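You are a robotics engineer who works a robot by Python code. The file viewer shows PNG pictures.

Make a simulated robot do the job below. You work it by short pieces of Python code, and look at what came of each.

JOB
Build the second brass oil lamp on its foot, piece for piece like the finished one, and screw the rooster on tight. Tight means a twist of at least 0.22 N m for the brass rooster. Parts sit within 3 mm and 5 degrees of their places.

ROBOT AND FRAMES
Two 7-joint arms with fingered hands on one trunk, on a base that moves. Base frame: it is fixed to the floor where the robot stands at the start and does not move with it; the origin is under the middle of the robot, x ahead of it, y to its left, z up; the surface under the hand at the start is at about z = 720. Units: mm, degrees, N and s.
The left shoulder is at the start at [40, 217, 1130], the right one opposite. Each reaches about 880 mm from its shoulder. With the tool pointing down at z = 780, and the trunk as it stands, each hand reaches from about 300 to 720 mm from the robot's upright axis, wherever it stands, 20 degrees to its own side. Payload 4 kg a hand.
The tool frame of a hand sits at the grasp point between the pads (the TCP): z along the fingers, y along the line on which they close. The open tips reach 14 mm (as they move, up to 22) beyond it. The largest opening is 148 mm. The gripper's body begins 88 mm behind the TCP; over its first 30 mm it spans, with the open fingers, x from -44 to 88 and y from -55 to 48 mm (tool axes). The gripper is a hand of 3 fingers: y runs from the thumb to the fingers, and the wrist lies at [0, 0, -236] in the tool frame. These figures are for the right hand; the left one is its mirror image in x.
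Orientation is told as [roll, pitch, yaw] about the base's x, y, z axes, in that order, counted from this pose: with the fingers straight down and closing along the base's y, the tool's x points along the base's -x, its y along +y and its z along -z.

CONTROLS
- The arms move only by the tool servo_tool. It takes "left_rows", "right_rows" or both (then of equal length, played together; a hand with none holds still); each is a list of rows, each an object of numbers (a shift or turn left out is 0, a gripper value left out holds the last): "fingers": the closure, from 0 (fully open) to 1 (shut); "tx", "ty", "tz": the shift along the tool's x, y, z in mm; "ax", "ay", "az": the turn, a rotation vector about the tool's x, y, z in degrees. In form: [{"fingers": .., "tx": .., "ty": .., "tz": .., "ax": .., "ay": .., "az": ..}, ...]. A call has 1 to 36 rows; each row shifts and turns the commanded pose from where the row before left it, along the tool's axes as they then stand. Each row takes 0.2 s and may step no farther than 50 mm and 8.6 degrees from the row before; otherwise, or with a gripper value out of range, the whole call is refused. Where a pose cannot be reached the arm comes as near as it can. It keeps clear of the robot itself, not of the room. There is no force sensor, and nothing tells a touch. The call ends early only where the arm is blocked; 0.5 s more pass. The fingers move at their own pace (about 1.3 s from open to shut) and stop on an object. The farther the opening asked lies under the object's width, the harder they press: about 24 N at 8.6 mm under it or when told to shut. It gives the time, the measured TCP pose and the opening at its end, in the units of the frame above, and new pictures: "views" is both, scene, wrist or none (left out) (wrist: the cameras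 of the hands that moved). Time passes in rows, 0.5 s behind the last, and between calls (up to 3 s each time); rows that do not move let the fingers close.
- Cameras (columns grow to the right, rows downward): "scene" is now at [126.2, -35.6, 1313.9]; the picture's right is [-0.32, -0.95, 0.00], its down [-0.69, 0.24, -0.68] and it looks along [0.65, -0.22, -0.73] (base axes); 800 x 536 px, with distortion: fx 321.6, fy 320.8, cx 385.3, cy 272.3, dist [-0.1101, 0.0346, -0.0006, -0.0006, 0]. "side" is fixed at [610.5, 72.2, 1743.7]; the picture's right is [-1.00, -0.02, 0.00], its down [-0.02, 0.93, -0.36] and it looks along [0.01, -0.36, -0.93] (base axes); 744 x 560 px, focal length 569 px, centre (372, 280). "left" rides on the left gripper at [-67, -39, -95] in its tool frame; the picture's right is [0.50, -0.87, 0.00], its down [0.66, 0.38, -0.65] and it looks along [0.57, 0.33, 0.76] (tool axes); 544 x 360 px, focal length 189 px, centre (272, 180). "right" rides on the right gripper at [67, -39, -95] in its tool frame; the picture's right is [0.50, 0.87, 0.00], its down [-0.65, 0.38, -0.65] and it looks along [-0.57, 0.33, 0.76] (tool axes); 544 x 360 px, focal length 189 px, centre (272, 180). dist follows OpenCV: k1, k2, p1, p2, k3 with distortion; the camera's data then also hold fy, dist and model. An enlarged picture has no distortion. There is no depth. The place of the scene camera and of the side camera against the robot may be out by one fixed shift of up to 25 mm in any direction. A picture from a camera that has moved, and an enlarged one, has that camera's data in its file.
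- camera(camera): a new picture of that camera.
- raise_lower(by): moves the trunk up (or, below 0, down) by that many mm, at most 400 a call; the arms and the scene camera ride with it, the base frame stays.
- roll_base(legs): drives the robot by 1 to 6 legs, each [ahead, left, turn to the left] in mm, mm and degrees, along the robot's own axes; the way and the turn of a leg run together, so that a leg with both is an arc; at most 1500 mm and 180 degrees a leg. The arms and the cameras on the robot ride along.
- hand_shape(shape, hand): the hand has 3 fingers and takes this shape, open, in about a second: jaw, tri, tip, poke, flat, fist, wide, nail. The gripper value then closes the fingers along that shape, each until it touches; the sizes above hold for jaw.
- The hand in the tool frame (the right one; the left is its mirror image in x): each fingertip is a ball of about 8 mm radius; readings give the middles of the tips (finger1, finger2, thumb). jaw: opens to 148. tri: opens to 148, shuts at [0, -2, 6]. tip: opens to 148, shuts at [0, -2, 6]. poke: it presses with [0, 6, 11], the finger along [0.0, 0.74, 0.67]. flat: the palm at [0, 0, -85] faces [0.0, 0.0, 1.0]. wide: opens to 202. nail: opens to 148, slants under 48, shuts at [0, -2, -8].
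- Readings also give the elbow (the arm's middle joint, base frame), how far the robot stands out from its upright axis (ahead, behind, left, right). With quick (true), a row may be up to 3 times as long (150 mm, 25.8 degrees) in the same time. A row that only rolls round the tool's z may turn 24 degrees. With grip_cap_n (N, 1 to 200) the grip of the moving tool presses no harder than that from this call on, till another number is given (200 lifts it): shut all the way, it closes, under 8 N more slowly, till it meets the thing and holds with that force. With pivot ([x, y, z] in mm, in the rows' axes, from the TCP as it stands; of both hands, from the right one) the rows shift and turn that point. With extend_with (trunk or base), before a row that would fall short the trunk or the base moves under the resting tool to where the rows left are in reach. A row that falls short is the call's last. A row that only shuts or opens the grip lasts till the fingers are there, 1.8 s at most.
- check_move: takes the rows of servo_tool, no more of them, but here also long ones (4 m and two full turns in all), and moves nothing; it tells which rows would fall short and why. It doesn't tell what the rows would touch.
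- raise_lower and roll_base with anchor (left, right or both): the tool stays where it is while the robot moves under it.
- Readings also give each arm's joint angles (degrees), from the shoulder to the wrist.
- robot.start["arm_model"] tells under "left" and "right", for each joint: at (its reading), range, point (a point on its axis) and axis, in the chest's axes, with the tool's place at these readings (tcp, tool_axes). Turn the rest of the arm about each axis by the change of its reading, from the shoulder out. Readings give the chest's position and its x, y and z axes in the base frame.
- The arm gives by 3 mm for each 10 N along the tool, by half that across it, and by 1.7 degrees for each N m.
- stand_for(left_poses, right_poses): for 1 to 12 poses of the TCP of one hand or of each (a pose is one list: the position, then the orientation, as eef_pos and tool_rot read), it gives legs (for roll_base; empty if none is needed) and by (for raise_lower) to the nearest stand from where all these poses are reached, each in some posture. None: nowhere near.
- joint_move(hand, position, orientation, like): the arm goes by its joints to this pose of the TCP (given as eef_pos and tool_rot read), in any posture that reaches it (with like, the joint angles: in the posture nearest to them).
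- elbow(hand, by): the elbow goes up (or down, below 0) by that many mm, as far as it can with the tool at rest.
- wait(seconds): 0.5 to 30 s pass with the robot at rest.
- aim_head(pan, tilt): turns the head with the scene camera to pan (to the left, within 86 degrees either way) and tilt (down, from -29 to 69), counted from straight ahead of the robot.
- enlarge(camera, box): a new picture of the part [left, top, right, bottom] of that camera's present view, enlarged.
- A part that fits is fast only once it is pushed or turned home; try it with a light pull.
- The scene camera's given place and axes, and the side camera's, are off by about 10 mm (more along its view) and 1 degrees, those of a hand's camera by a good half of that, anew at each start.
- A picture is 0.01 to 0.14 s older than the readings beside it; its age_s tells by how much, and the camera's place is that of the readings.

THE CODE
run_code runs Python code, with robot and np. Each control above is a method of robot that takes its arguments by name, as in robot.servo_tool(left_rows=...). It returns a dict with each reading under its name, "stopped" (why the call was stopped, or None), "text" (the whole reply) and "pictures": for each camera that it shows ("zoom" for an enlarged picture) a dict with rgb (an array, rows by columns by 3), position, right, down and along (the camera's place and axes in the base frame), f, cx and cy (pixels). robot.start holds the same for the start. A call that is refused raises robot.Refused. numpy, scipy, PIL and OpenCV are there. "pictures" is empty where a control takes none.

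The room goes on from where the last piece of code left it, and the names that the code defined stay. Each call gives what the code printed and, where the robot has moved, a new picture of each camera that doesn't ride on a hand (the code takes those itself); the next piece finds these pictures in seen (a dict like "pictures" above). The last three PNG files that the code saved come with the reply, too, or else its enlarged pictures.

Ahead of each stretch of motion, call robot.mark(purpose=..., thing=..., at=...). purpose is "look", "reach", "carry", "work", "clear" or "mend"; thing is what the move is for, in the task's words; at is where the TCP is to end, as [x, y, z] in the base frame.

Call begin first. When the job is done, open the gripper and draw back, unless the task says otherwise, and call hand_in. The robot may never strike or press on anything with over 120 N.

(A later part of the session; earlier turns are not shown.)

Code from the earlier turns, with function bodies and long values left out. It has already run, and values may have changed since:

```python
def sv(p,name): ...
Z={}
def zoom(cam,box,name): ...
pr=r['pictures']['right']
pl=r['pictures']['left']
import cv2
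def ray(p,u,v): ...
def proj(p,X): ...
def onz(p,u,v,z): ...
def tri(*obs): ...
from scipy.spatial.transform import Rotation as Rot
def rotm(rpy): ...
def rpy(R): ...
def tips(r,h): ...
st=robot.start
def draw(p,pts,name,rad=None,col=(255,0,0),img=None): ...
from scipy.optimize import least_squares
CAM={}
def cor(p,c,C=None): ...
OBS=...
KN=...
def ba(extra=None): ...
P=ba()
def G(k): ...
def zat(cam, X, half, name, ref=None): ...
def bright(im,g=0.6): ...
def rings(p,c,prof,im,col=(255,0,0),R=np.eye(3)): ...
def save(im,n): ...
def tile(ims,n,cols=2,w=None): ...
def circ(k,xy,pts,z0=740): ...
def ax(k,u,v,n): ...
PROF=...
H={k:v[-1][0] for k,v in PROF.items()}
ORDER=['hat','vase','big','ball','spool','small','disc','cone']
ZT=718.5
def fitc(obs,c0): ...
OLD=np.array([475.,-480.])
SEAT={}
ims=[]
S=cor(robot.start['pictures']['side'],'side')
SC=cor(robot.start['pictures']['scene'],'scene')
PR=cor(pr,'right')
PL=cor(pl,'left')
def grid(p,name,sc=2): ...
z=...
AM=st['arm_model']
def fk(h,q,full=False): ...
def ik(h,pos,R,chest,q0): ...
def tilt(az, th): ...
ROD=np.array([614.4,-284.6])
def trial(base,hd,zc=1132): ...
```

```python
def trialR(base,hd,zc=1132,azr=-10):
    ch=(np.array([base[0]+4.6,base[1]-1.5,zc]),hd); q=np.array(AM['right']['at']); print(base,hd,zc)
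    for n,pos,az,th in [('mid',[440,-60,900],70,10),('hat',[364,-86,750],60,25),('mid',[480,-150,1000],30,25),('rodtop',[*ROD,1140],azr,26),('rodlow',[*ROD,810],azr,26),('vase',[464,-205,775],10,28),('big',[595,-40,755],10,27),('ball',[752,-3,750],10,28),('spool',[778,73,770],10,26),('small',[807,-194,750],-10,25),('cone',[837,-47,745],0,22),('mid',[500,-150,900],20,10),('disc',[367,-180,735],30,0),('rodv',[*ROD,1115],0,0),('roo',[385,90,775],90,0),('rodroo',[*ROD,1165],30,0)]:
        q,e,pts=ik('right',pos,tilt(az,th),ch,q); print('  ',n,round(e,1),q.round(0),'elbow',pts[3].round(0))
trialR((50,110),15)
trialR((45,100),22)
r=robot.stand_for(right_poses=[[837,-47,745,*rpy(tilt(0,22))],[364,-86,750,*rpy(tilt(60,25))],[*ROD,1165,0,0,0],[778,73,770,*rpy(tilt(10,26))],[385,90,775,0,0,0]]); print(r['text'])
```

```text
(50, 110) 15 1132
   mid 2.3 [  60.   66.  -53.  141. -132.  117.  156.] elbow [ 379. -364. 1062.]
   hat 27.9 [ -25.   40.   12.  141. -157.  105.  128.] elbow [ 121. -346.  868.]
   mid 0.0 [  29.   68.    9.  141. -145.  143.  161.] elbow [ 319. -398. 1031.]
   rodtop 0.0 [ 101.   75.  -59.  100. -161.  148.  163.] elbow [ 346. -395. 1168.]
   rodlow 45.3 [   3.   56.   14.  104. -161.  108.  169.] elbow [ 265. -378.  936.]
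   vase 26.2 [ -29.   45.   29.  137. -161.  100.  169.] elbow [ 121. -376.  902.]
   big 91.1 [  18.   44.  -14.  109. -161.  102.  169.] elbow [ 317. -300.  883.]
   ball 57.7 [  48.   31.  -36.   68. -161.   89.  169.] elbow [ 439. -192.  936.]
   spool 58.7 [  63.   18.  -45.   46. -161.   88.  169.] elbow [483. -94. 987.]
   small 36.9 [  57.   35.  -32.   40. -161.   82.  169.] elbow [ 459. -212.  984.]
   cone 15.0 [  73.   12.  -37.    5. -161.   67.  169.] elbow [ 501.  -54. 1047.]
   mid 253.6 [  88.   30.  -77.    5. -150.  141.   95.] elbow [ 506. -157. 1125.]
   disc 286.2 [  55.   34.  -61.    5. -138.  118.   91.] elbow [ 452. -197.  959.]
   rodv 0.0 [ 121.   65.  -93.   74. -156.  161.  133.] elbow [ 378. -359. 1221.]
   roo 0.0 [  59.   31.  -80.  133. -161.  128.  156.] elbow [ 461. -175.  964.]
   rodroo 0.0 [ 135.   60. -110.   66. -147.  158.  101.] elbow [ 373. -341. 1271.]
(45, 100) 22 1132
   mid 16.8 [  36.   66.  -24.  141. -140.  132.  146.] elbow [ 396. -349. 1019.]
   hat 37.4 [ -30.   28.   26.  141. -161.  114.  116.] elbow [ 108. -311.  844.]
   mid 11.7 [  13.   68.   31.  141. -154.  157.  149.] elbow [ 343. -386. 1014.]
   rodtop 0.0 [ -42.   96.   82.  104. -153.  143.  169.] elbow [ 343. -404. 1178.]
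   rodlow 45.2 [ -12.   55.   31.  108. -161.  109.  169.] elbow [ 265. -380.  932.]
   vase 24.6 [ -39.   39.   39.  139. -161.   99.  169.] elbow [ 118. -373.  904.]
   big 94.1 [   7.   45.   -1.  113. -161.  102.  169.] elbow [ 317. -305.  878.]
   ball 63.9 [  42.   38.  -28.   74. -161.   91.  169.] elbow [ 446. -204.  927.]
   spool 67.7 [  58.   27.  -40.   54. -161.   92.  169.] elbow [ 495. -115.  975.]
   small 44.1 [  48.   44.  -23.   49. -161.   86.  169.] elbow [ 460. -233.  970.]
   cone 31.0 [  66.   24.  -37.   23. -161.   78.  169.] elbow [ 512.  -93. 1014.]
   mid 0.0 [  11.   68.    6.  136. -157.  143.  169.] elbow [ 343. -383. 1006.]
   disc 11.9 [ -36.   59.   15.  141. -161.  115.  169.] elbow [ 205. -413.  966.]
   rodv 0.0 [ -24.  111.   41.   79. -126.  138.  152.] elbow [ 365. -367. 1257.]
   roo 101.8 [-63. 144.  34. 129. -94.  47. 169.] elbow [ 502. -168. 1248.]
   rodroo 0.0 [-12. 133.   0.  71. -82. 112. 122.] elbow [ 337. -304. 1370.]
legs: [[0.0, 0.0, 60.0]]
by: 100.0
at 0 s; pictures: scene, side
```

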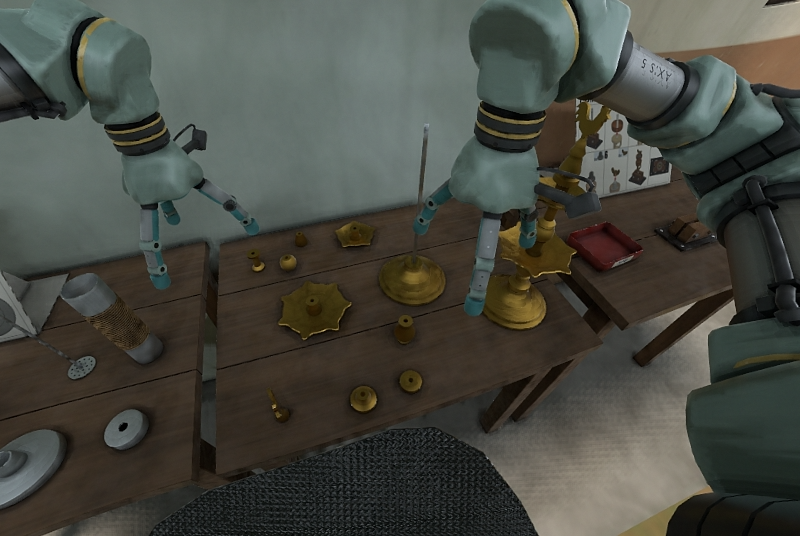

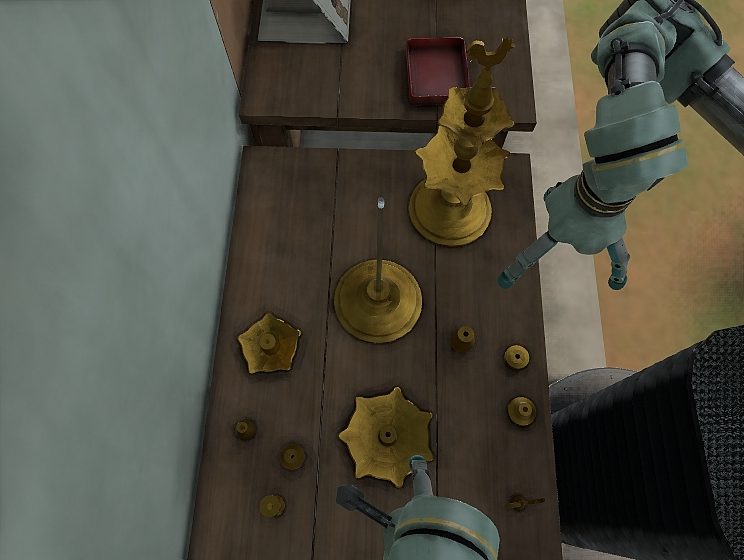

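```python
_t0=tilt
GAP=Rot.from_euler('z',-120,degrees=True).as_matrix()   # tool azimuth 210 takes the place of +y
def tilt(az,th): return _t0(az,th)@GAP
print(rpy(tilt(0,0)), tilt(0,25).T@np.array([0,0,1.]))
trialR((50,110),15,azr=-15)
trialR((40,100),25,1200,azr=-15)
Rr=rotm(st['right_tool_rot']); pr0=np.array(st['right_eef_pos'])
ims=[]
for cam,nm in [('side','h1'),('scene','h2')]:
    q=zat(cam,pr0+Rr@[0,0,-100],75,nm); im=bright(q['rgb'])
    rings(q,pr0,[(-88,44),(-136,44)],im,(255,0,0),Rr)
    for z in(-88,):
        X=pr0+np.array([[44,48,z],[-44,48,z],[-44,-48,z],[44,-48,z]])@Rr.T; cv2.polylines(im,[proj(q,X).astype(np.int32)],True,(0,120,255),1,cv2.LINE_AA)
    ims.append(im)
tile(ims,'t1.png')
```

```text
[ 0.  0. 30.] [-0.36599815 -0.21130913 -0.90630779]
(50, 110) 15 1132
   mid 2.2 [  76.   69.  -73.  141. -125.  105.   43.] elbow [ 379. -372. 1102.]
   hat 27.8 [ -26.   45.    9.  141. -155.   99.   14.] elbow [ 130. -365.  887.]
   mid 0.0 [  27.   72.    8.  141. -139.  134.   47.] elbow [ 310. -408. 1047.]
   rodtop 0.0 [ -14.  111.   35.  101. -120.  107.   76.] elbow [ 288. -399. 1268.]
   rodlow 0.0 [ -58.  101.   31.  111. -140.   61.  120.] elbow [ 322. -411. 1155.]
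   vase 6.9 [ -44.   71.   19.  139. -161.   76.   89.] elbow [ 180. -441. 1029.]
   big 0.1 [  78.   56. -109.  120. -161.   75.  125.] elbow [ 434. -309. 1075.]
   ball 0.0 [  77.   41. -102.   81. -139.   61.  104.] elbow [ 479. -224. 1060.]
   spool 0.0 [  80.   28. -100.   68. -133.   66.   98.] elbow [ 502. -146. 1066.]
   small 0.0 [  75.   47.  -97.   58. -124.   59.   89.] elbow [ 461. -263. 1059.]
   cone 0.0 [  76.   27.  -95.   39. -118.   63.   76.] elbow [ 498. -141. 1045.]
   mid 0.0 [  92.   80.  -92.  132. -128.  100.   77.] elbow [ 327. -409. 1133.]
   disc 0.0 [  68.   83. -110.  140. -148.   79.   87.] elbow [ 299. -421. 1094.]
   rodv 0.0 [ 136.   63. -118.   74. -129.  139.   29.] elbow [ 363. -358. 1255.]
   roo 0.0 [  77.   31. -102.  133. -143.  101.   58.] elbow [ 495. -164. 1050.]
   rodroo 0.0 [ 143.   57. -126.   65. -127.  144.   -9.] elbow [ 362. -337. 1293.]
(40, 100) 25 1200
   mid 13.8 [  41.   80.  -54.  141. -133.   95.   45.] elbow [ 385. -373. 1143.]
   hat 1.8 [ -44.   43.    9.  139. -161.   77.   29.] elbow [ 128. -380.  989.]
   mid 22.8 [ -13.   60.   44.  141. -152.  140.   32.] elbow [ 294. -385. 1035.]
   rodtop 0.0 [  -8.   86.   44.  112. -161.  143.   55.] elbow [ 342. -405. 1189.]
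   rodlow 0.0 [ -26.   65.   15.  110. -161.   84.   91.] elbow [ 276. -400. 1052.]
   vase 20.2 [ -51.   48.   27.  131. -161.   71.   73.] elbow [ 137. -405. 1028.]
   big 20.5 [  81.   60. -125.  114. -161.   61.  140.] elbow [ 476. -275. 1149.]
   ball 0.0 [  79.   47. -119.   80. -139.   45.  125.] elbow [ 510. -197. 1131.]
   spool 0.0 [  80.   36. -117.   68. -127.   49.  114.] elbow [ 526. -127. 1132.]
   small 0.0 [  73.   55. -113.   56. -111.   42.  101.] elbow [ 487. -245. 1120.]
   cone 0.0 [  72.   36. -109.   39. -103.   48.   84.] elbow [ 516. -132. 1094.]
   mid 0.0 [  81.   92.  -97.  135. -134.   86.   86.] elbow [ 337. -407. 1192.]
   disc 0.0 [  55.   85. -115.  134. -159.   63.  106.] elbow [ 359. -392. 1153.]
   rodv 0.0 [ -5. 120.  -6.  87. -89.  98.  49.] elbow [ 344. -350. 1376.]
   roo 113.4 [ -63.  144.   22.  139. -130.   38.   89.] elbow [ 511. -149. 1311.]
   rodroo 0.0 [ -5. 125.  -4.  81. -87. 105.  13.] elbow [ 340. -335. 1400.]
at 0 s; pictures: t1.png
```

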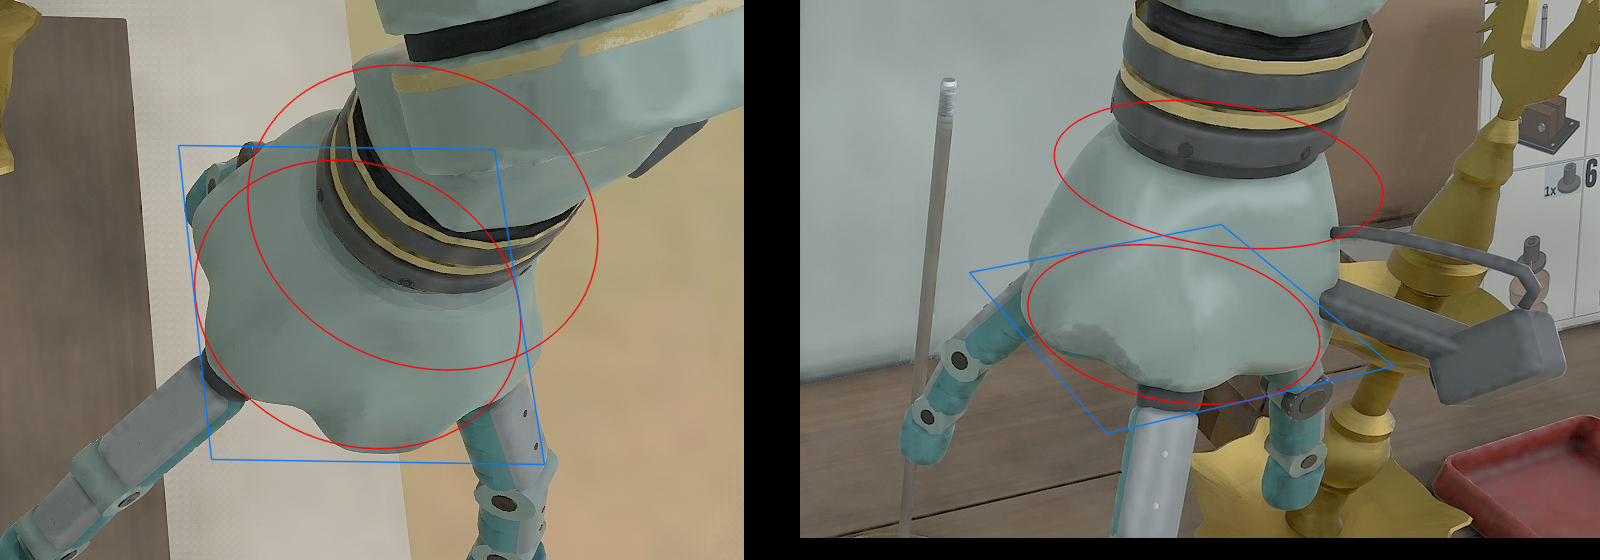

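```python
from scipy.spatial.transform import Slerp
CMD={'right':[np.array(st['right_eef_pos'],float),rotm(st['right_tool_rot'])],'left':[np.array(st['left_eef_pos'],float),rotm(st['left_tool_rot'])]}
LAST=st
def dense(keys,blend=40):
    # keys: list of (pos,R); rounded corners; returns positions, rotations, key parameter
    Ps=[np.array(k[0],float) for k in keys]; n=len(Ps); sl=Slerp(range(n),Rot.from_matrix([k[1] for k in keys]))
    L=[max(np.linalg.norm(Ps[i+1]-Ps[i]),1e-6) for i in range(n-1)]; out=[];us=[]
    bl=blend if hasattr(blend,'__len__') else [blend]*n
    for u in np.linspace(0,n-1,200*(n-1)+1):
        i=min(int(u),n-2); p=Ps[i]+(Ps[i+1]-Ps[i])*(u-i); j=int(round(u))
        if 0<j<n-1 and bl[j]>0:
            a=min(bl[j]/L[j-1],.5); b=min(bl[j]/L[j],.5)
            if j-a<=u<=j+b:
                t=(u-(j-a))/a/2 if u<j else .5+(u-j)/b/2
                A=Ps[j]+(Ps[j-1]-Ps[j])*a; B=Ps[j]+(Ps[j+1]-Ps[j])*b; p=(1-t)**2*A+2*t*(1-t)*Ps[j]+t*t*B
        out.append(p); us.append(u)
    return np.array(out),sl,np.array(us)
def plan(keys,h='right',v=40,w=7,blend=40,fing=None,start=None,ease=2.0):
    s0=CMD[h] if start is None else start
    keys=[tuple(s0)]+list(keys); Pd,sl,us=dense(keys,blend); Rd=sl(us)
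    vv=np.array(v,float)[np.minimum(us[1:].astype(int),len(keys)-2)] if hasattr(v,'__len__') else v
    c=np.maximum(np.linalg.norm(np.diff(Pd,axis=0),axis=1)/vv,np.degrees((Rd[:-1].inv()*Rd[1:]).magnitude())/w)+1e-9
    c=np.concatenate([[0],np.cumsum(c)]); N=max(1,int(np.ceil(c[-1]+min(ease,c[-1]))))
    k=np.arange(N)+.5; sp=np.minimum(1,np.minimum(k,N-k)/max(min(ease,N/2),1e-6)); s=np.cumsum(sp)/sp.sum()*c[-1]
    U=np.clip(np.interp(s,c,us),0,len(keys)-1); poses=[(np.array([np.interp(u,us,Pd[:,i]) for i in range(3)]),sl(u).as_matrix()) for u in U]
    F=[None]*N if fing is None else [float(np.interp(u,*fing)) if isinstance(fing,tuple) else fing for u in U]
    return [(p,R,f) for (p,R),f in zip(poses,F)]
def torows(ps,s0):
    p0,R0_=s0; rows=[]
    for p,R,f in ps:
        t=R0_.T@(p-p0); a=np.degrees(Rot.from_matrix(R0_.T@R).as_rotvec())
        row=dict(zip(['tx','ty','tz','ax','ay','az'],[float(round(x,4)) for x in (*t,*a)]))
        if f is not None: row['fingers']=float(round(f,4))
        rows.append(row); p0,R0_=p,R
    return rows
def show(r,h='right'):
    p=np.array(r[h+'_eef_pos']); R=rotm(r[h+'_tool_rot'])
    print('t',r['time'],'stopped',r['stopped'],'pos',p,'err',(p-CMD[h][0]).round(1),'roterr',np.degrees(Rot.from_matrix(R@CMD[h][1].T).as_rotvec()).round(2),'open',r[h+'_opening'])
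    print('  tips',r[h+'_fingertips'],'q',r[h+'_joint angles'],'elbow',r[h+'_elbow'],'chest',r['chest position'])
def run(ps,h='right',**kw):
    global LAST
    for i in range(0,len(ps),36):
        ch=ps[i:i+36]; r=robot.servo_tool(**{h+'_rows':torows(ch,CMD[h])},**kw); LAST=r; CMD[h]=[ch[-1][0],ch[-1][1]]; show(r,h)
        if r['stopped']: print(r['text']); break
    return r
def check(ps,h='right'):
    if len(ps)>36: ps=[ps[i] for i in np.linspace(0,len(ps)-1,36).astype(int)]
    print(robot.check_move(**{h+'_rows':torows(ps,CMD[h])})['text'])
def clo(R): return 1-(2*R-16)/148.
def gpose(pt,az,th,R,zt=13.):
    # TCP pose that puts the middle between thumb and finger 2 at pt
    Gf=_t0(az,th); return np.array(pt,float)-Gf@np.array([0,R/2,zt]),Gf@GAP
hat=np.array([364.4,-86.3,ZT+27])
pre=gpose(hat+[0,0,50],75,25,23.4)
ps=plan([(np.array([372,-170,900.]),tilt(45,14)),pre],fing=((0,2),(0,clo(30))),blend=80)
print(len(ps)); check(ps)
p2=plan([gpose(hat,75,25,23.4),gpose(hat+[0,0,100],75,25,23.4),gpose([520,-200,1140],10,25,23.4),gpose([*ROD,1140],-15,25,23.4),gpose([*ROD,806],-15,25,23.4)],start=pre)
check(ps+p2)
def elbows(ps,q,ch):
    for p,R,f in ps[::3]+ps[-1:]:
        q,e,pts=ik('right',p,R,ch,q); print(p.round(0),round(e,1),q.round(0),pts[3].round(0))
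elbows(ps+p2,np.array(st['right_joint angles']),(np.array(st['chest position']),0))
```

```text
18
every row is in reach
right fingertips at the last pose, as now bent (base frame): [[342.0, -169.0, 761.0], [302.0, -43.0, 813.0], [439.0, -80.0, 814.0]]
every row is in reach
right fingertips at the last pose, as now bent (base frame): [[529.0, -260.0, 772.0], [655.0, -221.0, 825.0], [618.0, -358.0, 824.0]]
[ 377. -249. 1032.] 0.0 [  97.   53.  -71.  124. -124.  138.  110.] [ 279. -493. 1172.]
[ 376. -229.  999.] 0.0 [  93.   53.  -71.  130. -125.  130.  102.] [ 284. -490. 1153.]
[ 374. -208.  963.] 0.0 [  88.   52.  -72.  135. -127.  121.   91.] [ 288. -488. 1133.]
[ 373. -187.  929.] 0.0 [  84.   52.  -75.  138. -130.  112.   79.] [ 289. -487. 1112.]
[ 370. -160.  887.] 0.0 [  78.   51.  -79.  140. -134.  101.   67.] [ 288. -484. 1084.]
[ 363. -116.  823.] 0.0 [  68.   50.  -84.  137. -138.   84.   54.] [ 282. -477. 1035.]
[ 360. -102.  792.] 0.0 [  63.   49.  -86.  133. -139.   78.   48.] [ 278. -472. 1015.]
[ 365. -105.  852.] 0.0 [  71.   49.  -82.  137. -132.   83.   48.] [ 288. -476. 1050.]
[ 407. -135.  949.] 0.0 [  83.   51.  -73.  136. -126.   95.   62.] [ 292. -483. 1108.]
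[ 454. -167. 1044.] 0.0 [  96.   49.  -71.  126. -125.  108.   70.] [ 297. -476. 1169.]
[ 502. -202. 1134.] 0.0 [ 110.   45.  -75.  110. -128.  121.   73.] [ 299. -455. 1235.]
[ 576. -262. 1146.] 0.0 [ 113.   42.  -83.   92. -136.  123.   75.] [ 308. -438. 1249.]
[ 599. -280. 1053.] 0.0 [ 102.   44.  -83.   95. -141.  116.   86.] [ 317. -450. 1192.]
[ 599. -280.  933.] 0.0 [  87.   46.  -82.  100. -147.  105.   96.] [ 315. -460. 1120.]
[ 599. -280.  823.] 0.0 [  74.   45.  -83.   98. -153.   93.  102.] [ 309. -456. 1056.]
[ 599. -280.  813.] 0.0 [  73.   45.  -83.   97. -154.   92.  103.] [ 309. -454. 1051.]
at 0 s; pictures: scene, side
```

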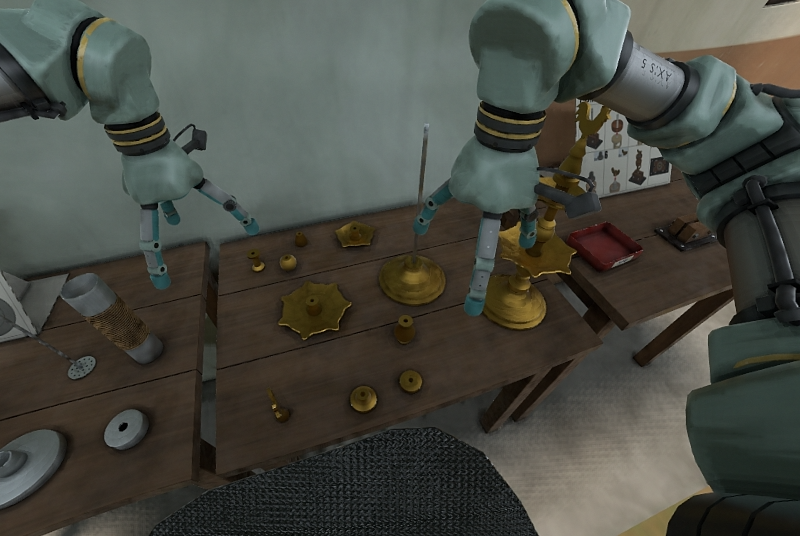

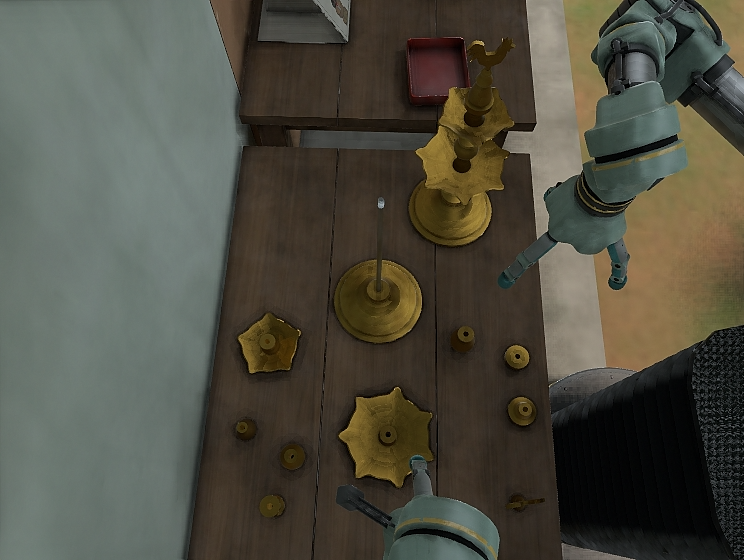

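```python
robot.mark(purpose='reach',thing='first lamp piece (flared collar)',at=gpose(hat,75,25,23.4)[0].round(0).tolist())
r=run(ps)
def look(X,half,tag,cams=('scene','side','right','left'),ov=None):
    ims=[];Q={}
    for c in cams:
        try: q=zat(c,X,half,tag+'_'+c)
        except Exception as e: print(c,'no view',str(e)[:80]); continue
        Q[c]=q; im=bright(q['rgb'])
        if ov: ov(q,im)
        if im.shape[1]<700: im=cv2.resize(im,None,fx=1.45,fy=1.45,interpolation=cv2.INTER_CUBIC)
        ims.append(im)
    tile(ims,'t1.png'); return Q
def ovt(q,im): draw(q,tips(LAST,'right'),None,8,img=im); rings(q,[*hat[:2],ZT],PROF['hat'],im,(0,120,255))
Q=look(hat+[0,0,25],65,'a',ov=ovt)
```

```text
t 4.8 stopped None pos [ 360.6 -100.   802.8] err [0.4 1.8 0.5] roterr [-0.33 -0.18 -0.23] open 43.2
  tips [[26.3, 14.8, 5.7], [-25.7, 14.9, 6.4], [0.5, -30.3, 6.6]] q [63.5, 48.3, -83.9, 134.8, -140.2, 80.5, 48.2] elbow [279.2, -467.9, 1014.2] chest [4.6, -1.3, 1132.2]
at 5 s; pictures: scene, side, t1.png
```

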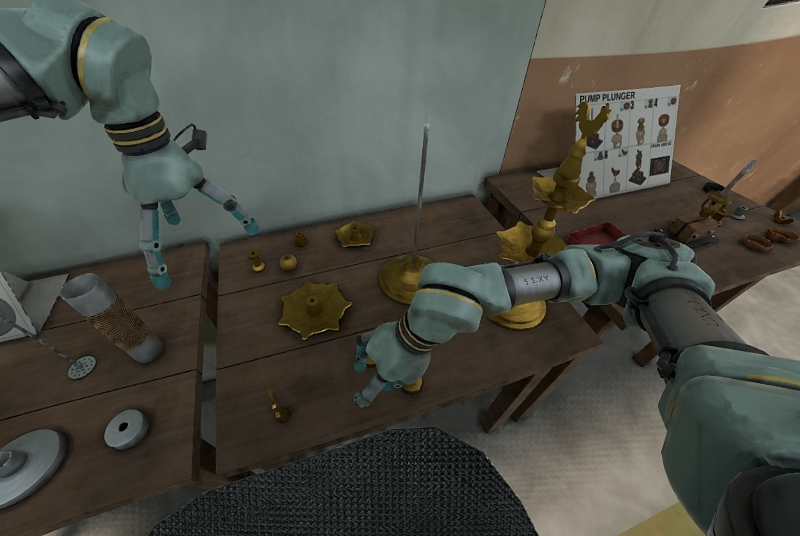

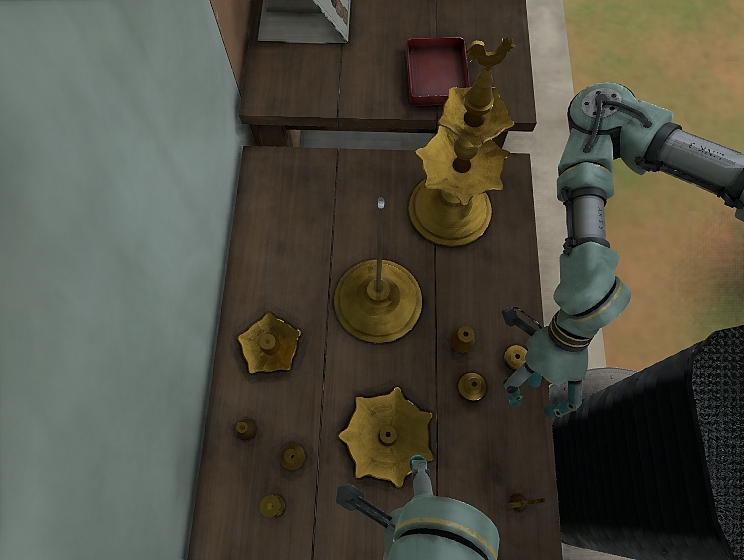

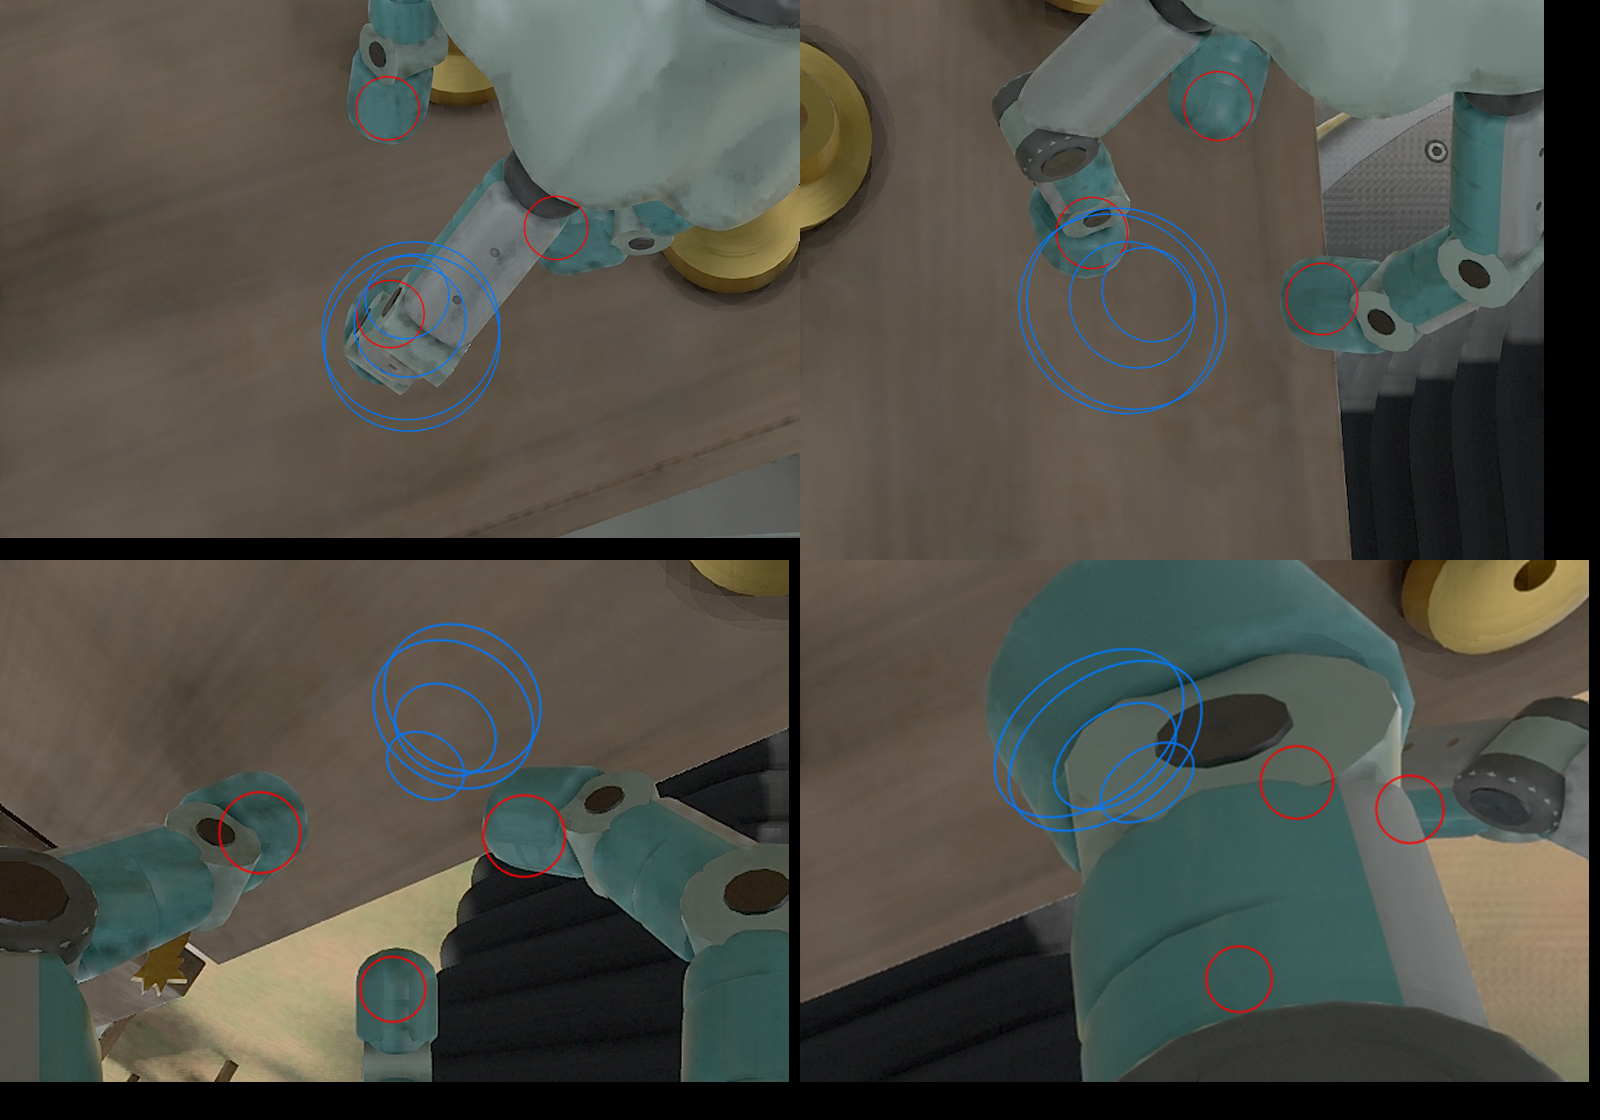

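```python
print(r['text'])
a=robot.start['pictures']['side']['rgb'].astype(int); b=seen['side']['rgb'].astype(int)
save(np.clip(np.abs(a-b)*4,0,255).astype(np.uint8),'t2.png')
h2=onz(S,472,386,735); print(h2)
Q=look(h2,50,'b',cams=('scene','side','left'))
pr2=robot.camera(camera='right')['pictures']['right']; save(cv2.resize(bright(pr2['rgb']),None,fx=2,fy=2),'t3.png')
```

```text
time: 4.8
left_eef_pos: [566.4, 103.7, 1005.6]
left_tool_rot: [-0.1, 0.2, 0.0]
left_opening: 147.7
left_shape: jaw
left_fingertips: [[-71.1, 41.5, 5.9], [71.2, 41.3, 6.3], [-0.4, -82.5, 6.1]]
left_joint angles: [106.7, 20.2, -98.6, 76.1, -110.4, 111.1, -71.2]
left_elbow: [376.6, 316.1, 1227.7]
right_eef_pos: [360.6, -100.0, 802.8]
right_tool_rot: [-13.2, -21.1, 107.3]
right_opening: 43.2
right_shape: jaw
right_fingertips: [[26.3, 14.8, 5.7], [-25.7, 14.9, 6.4], [0.5, -30.3, 6.6]]
right_joint angles: [63.5, 48.3, -83.9, 134.8, -140.2, 80.5, 48.2]
right_elbow: [279.2, -467.9, 1014.2]
right joints allow a turn about the tool's z of: [160.0, -270.0]
trunk travel left (down, up): [-300.0, 206.0]
robot x, y, heading: [-0.2, 1.1, 0.2]
stands out: [661.0, 276.0, 387.0, 537.0]
chest position: [4.6, -1.3, 1132.2]
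chest axes: [[1.0, 0.0, -0.0034], [0.0, 1.0, 0.0004], [0.0034, -0.0004, 1.0]]
head pan, tilt: [-18.9, 46.6]
[ 449.71069879 -126.40627974  735.        ]
at 5 s; pictures: t2.png, t1.png, t3.png
```

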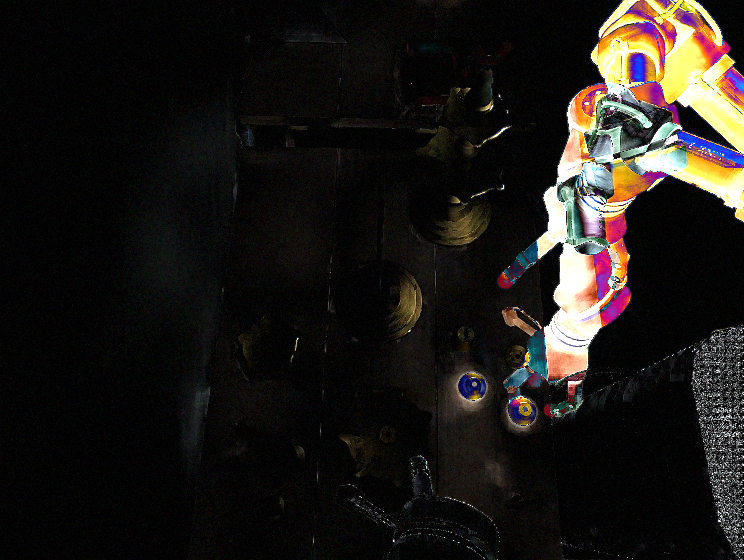

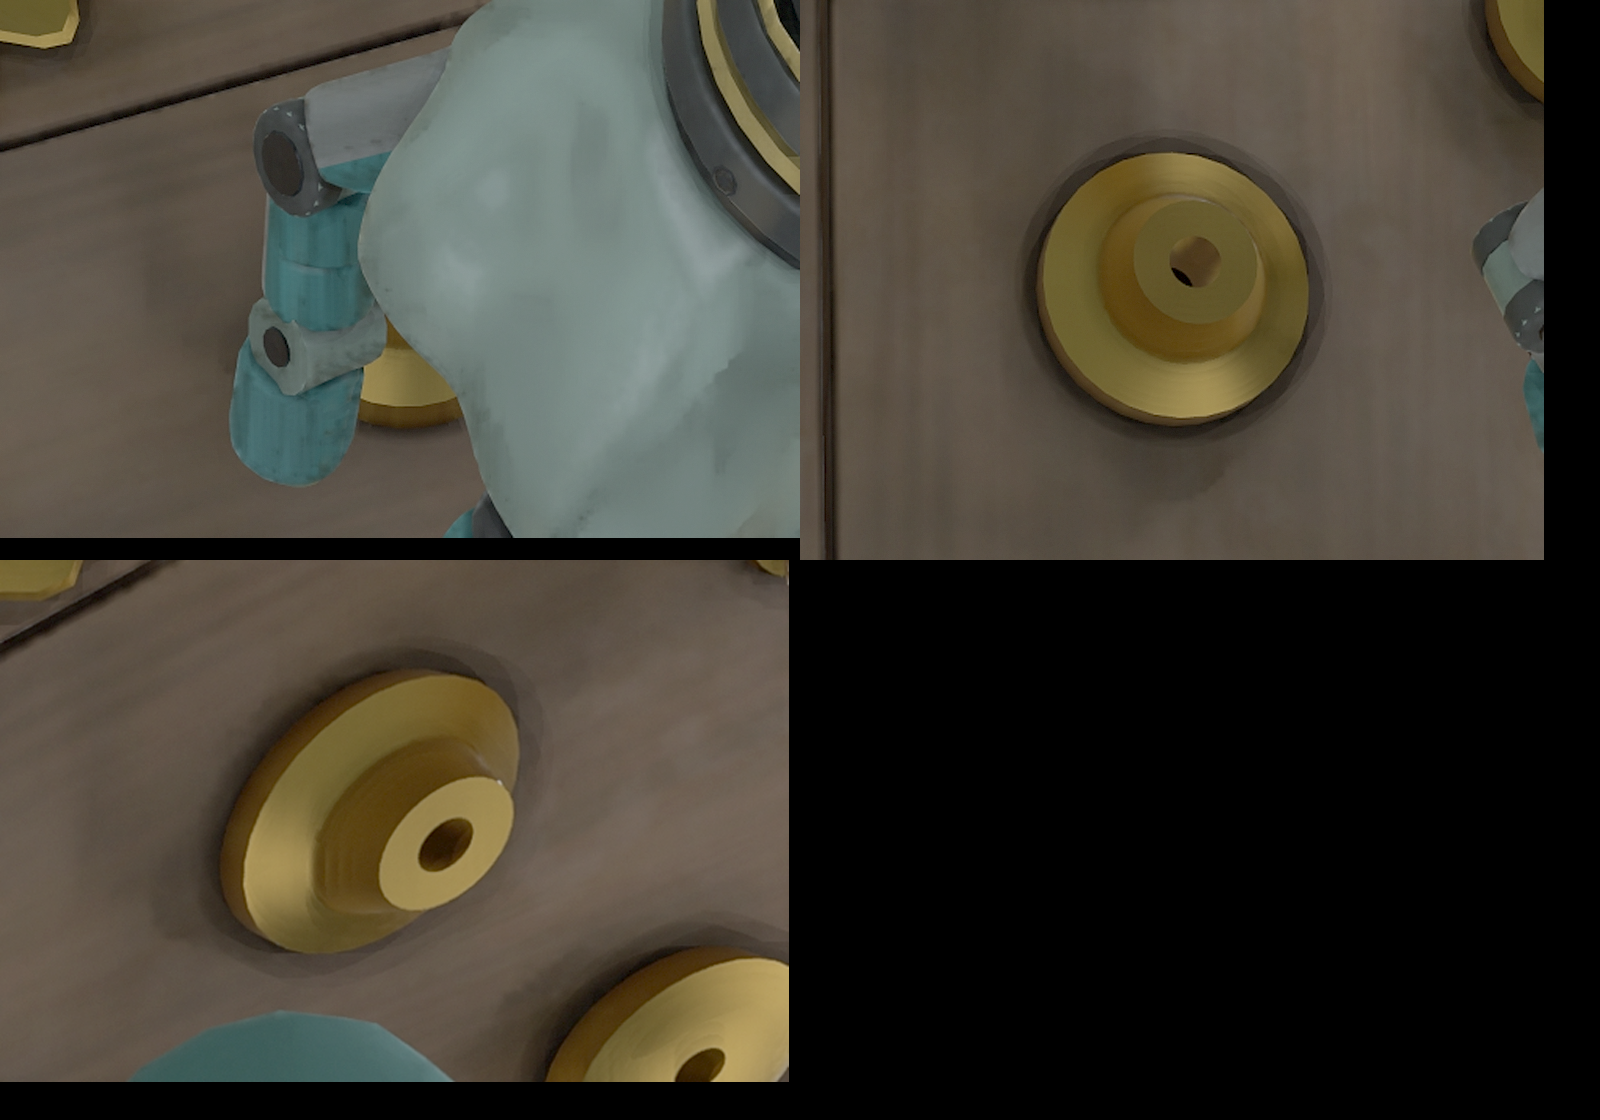

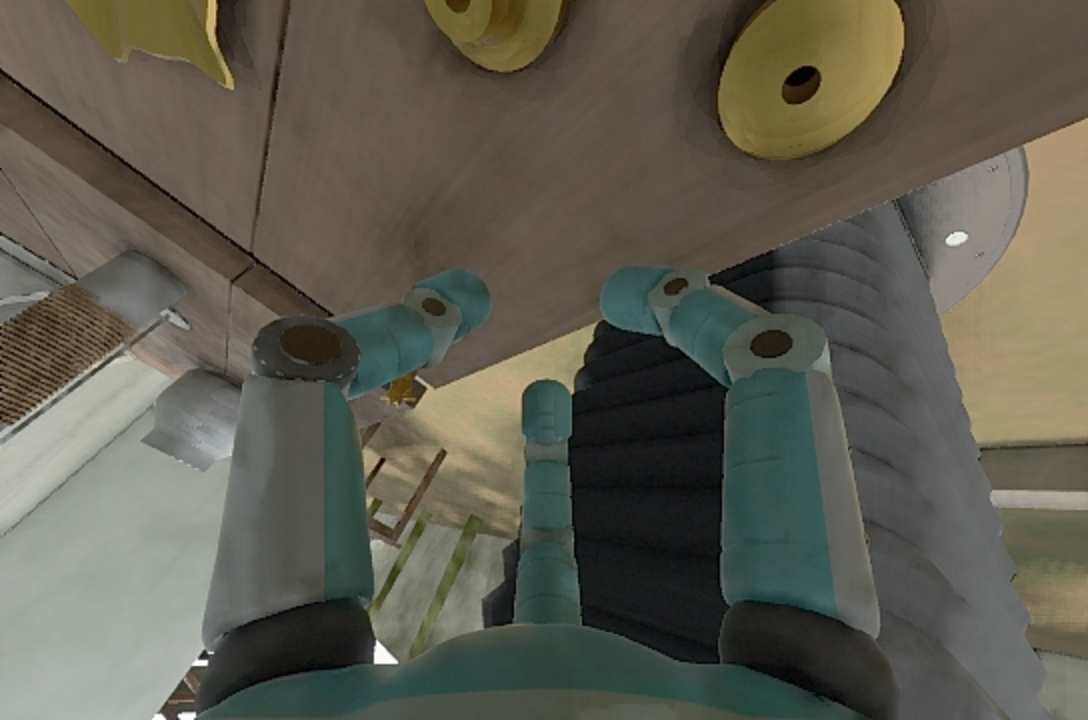

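```python
Z['raw2']=pr2; CAM['raw2']='right'
zoom('right',[340,0,470,86],'r5'); CAM['r5']='right'
zoom('right',[170,110,380,250],'r6'); CAM['r6']='right'
im=bright(Z['r6']['rgb']); draw(G('r6'),tips(LAST,'right'),None,8,img=im); draw(G('r6'),tips(LAST,'right'),None,10,col=(255,255,0),img=im)
im2=bright(Z['r5']['rgb']); rings(G('r5'),[*P['disc'][:2],ZT],[(0,21),(12.5,21),(16,4.5)],im2)
tile([cv2.resize(i,None,fx=1.45,fy=1.45,interpolation=cv2.INTER_CUBIC) for i in (im,im2)],'t1.png')
print(tri((G('b_side'),395,261),(G('b_left'),307.6,196.6),(G('raw2'),228.5,1)))
```

```text
r5 4.18 times; it has an f, cx and cy of its own 792.5 -284.6 753.2
r6 2.57 times; it has an f, cx and cy of its own 487.0 264.3 180.0
(array([ 447. , -126. ,  750.1]), [1.4, 1.4, 2.7])
at 5 s; pictures: r5.png, r6.png, t1.png
```

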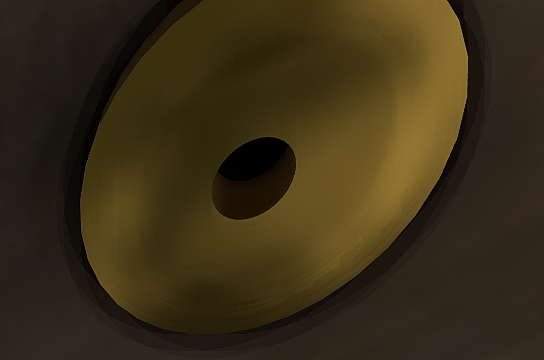

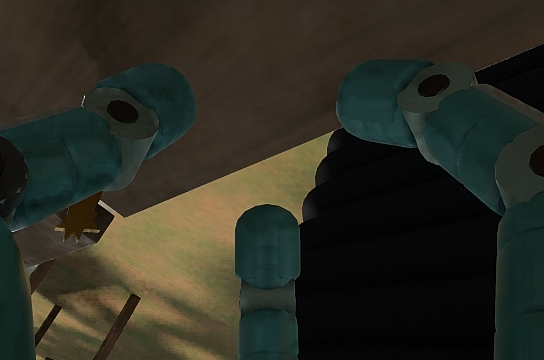

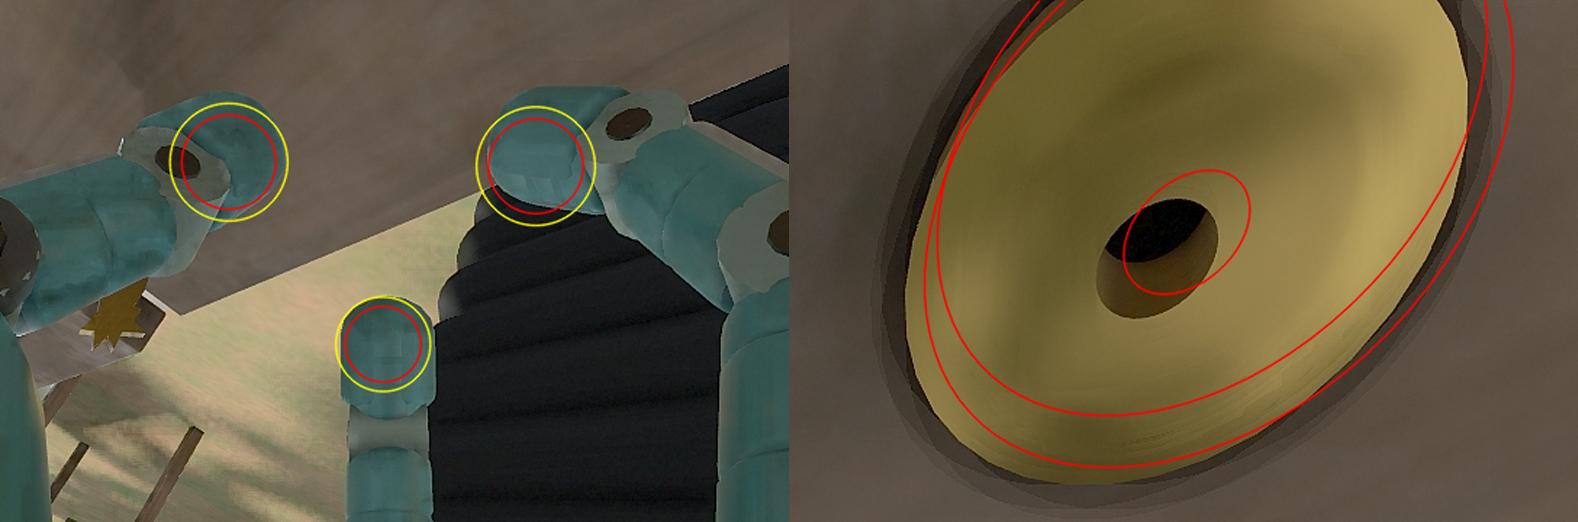

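```python
OBS['hat2']=[('b_side',395,261),('b_left',307.6,196.6),('raw2',228.5,1)]
OBS['disc']+= [('r5',254,178),('p_disc',401,244),('pl_disc',296,191)]
OBS['vase']+= [('p_vase',409,154),('pl_vase',390,174)]
t2=tips(LAST,'right')
KN+=[(t2[2],'a_scene',388,103,1.5),(t2[0],'a_side',418,102,1.5),(t2[1],'a_side',523,302,1.5),(t2[1],'r6',267.5,236,1),(t2[0],'r6',370,103,1.2),(t2[2],'r6',161,102,1.2)]
P=ba()
```

```text
scene [  6.74 -10.82  14.65  -0.46   0.33   0.08]
side [-9.010e+00 -1.960e+00  2.564e+01 -3.000e-02  2.000e-02 -5.000e-02]
right [-1.49  0.12 -4.96  0.21 -0.09  0.31]
left [-3.7  -0.58 -0.5   0.19  0.39 -0.11]
cone [836.6 -47.4 751.3] [2.1 1.6 3. ]
ball [752.1  -3.1 754.1] [1.8 1.4 2.6]
spool [777.7  73.1 770.1] [2.  1.6 2.6]
vase [ 463.6 -204.5  784.5] [0.7 0.8 1.6]
disc [ 365.7 -179.3  734.6] [0.7 0.7 1.8]
hat [363.2 -85.1 749.1] [0.7 0.7 1.9]
big [594.4 -39.4 758.5] [1. 1. 2.]
small [ 806.8 -194.1  753.4] [2.  1.7 3.1]
rodtop [ 613.6 -284.7 1101. ] [1.3 1.2 1.4]
rodbase [ 613.5 -284.7  778.3] [1.2 1.2 2.4]
hat2 [ 447.  -126.   749.4] [0.7 0.8 1.3]
cost 18.748401054871074 146 max 3.64 101
at 5 s; pictures: none, as the robot has not moved
```

```python
def gpose(pt,az,th,R,zt=6.2):
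    Gf=_t0(az,th); return np.array(pt,float)-Gf@np.array([0,R/2,zt]),Gf@GAP
AZ=-12; TH=26
hat=np.array([447.,-126.,747.3])
robot.mark(purpose='reach',thing='first lamp piece (flared collar)',at=gpose(hat,AZ,TH,23.2)[0].round(0).tolist())
ps=plan([gpose([415,-112,800],20,TH,23.2),gpose(hat+[0,0,28],AZ,TH,23.2)],fing=((0,1),(clo(30),clo(27.5))),blend=30,w=8)
check(ps); r=run(ps)
Q=look(hat+[0,0,5],45,'a2',ov=ovt)
```

```text
right hand would fall short: row 8, 9 (row 8: joint 5 at its end (1 is at the shoulder); short by 5.0 mm and 7.0 degrees; another posture of the arm reaches the last pose; with extend_with the robot looks for a place from which the rows are in reach)
right fingertips at the last pose, as now bent (base frame): [[410.0, -116.0, 757.0], [455.0, -99.0, 776.0], [444.0, -150.0, 776.0]]
t 7.1 stopped None pos [ 396.2 -113.5  799.3] err [-37.9   9.8  23.5] roterr [-0.13  0.31 38.92] open 40.1
  tips [[24.6, 14.2, 6.4], [-23.9, 13.8, 6.0], [0.6, -27.8, 5.7]] q [93.0, 34.5, -125.5, 138.6, -165.2, 77.2, 131.6] elbow [355.1, -405.2, 1132.2] chest [4.0, -0.3, 1135.0]
at 7 s; pictures: scene, side, t1.png
```

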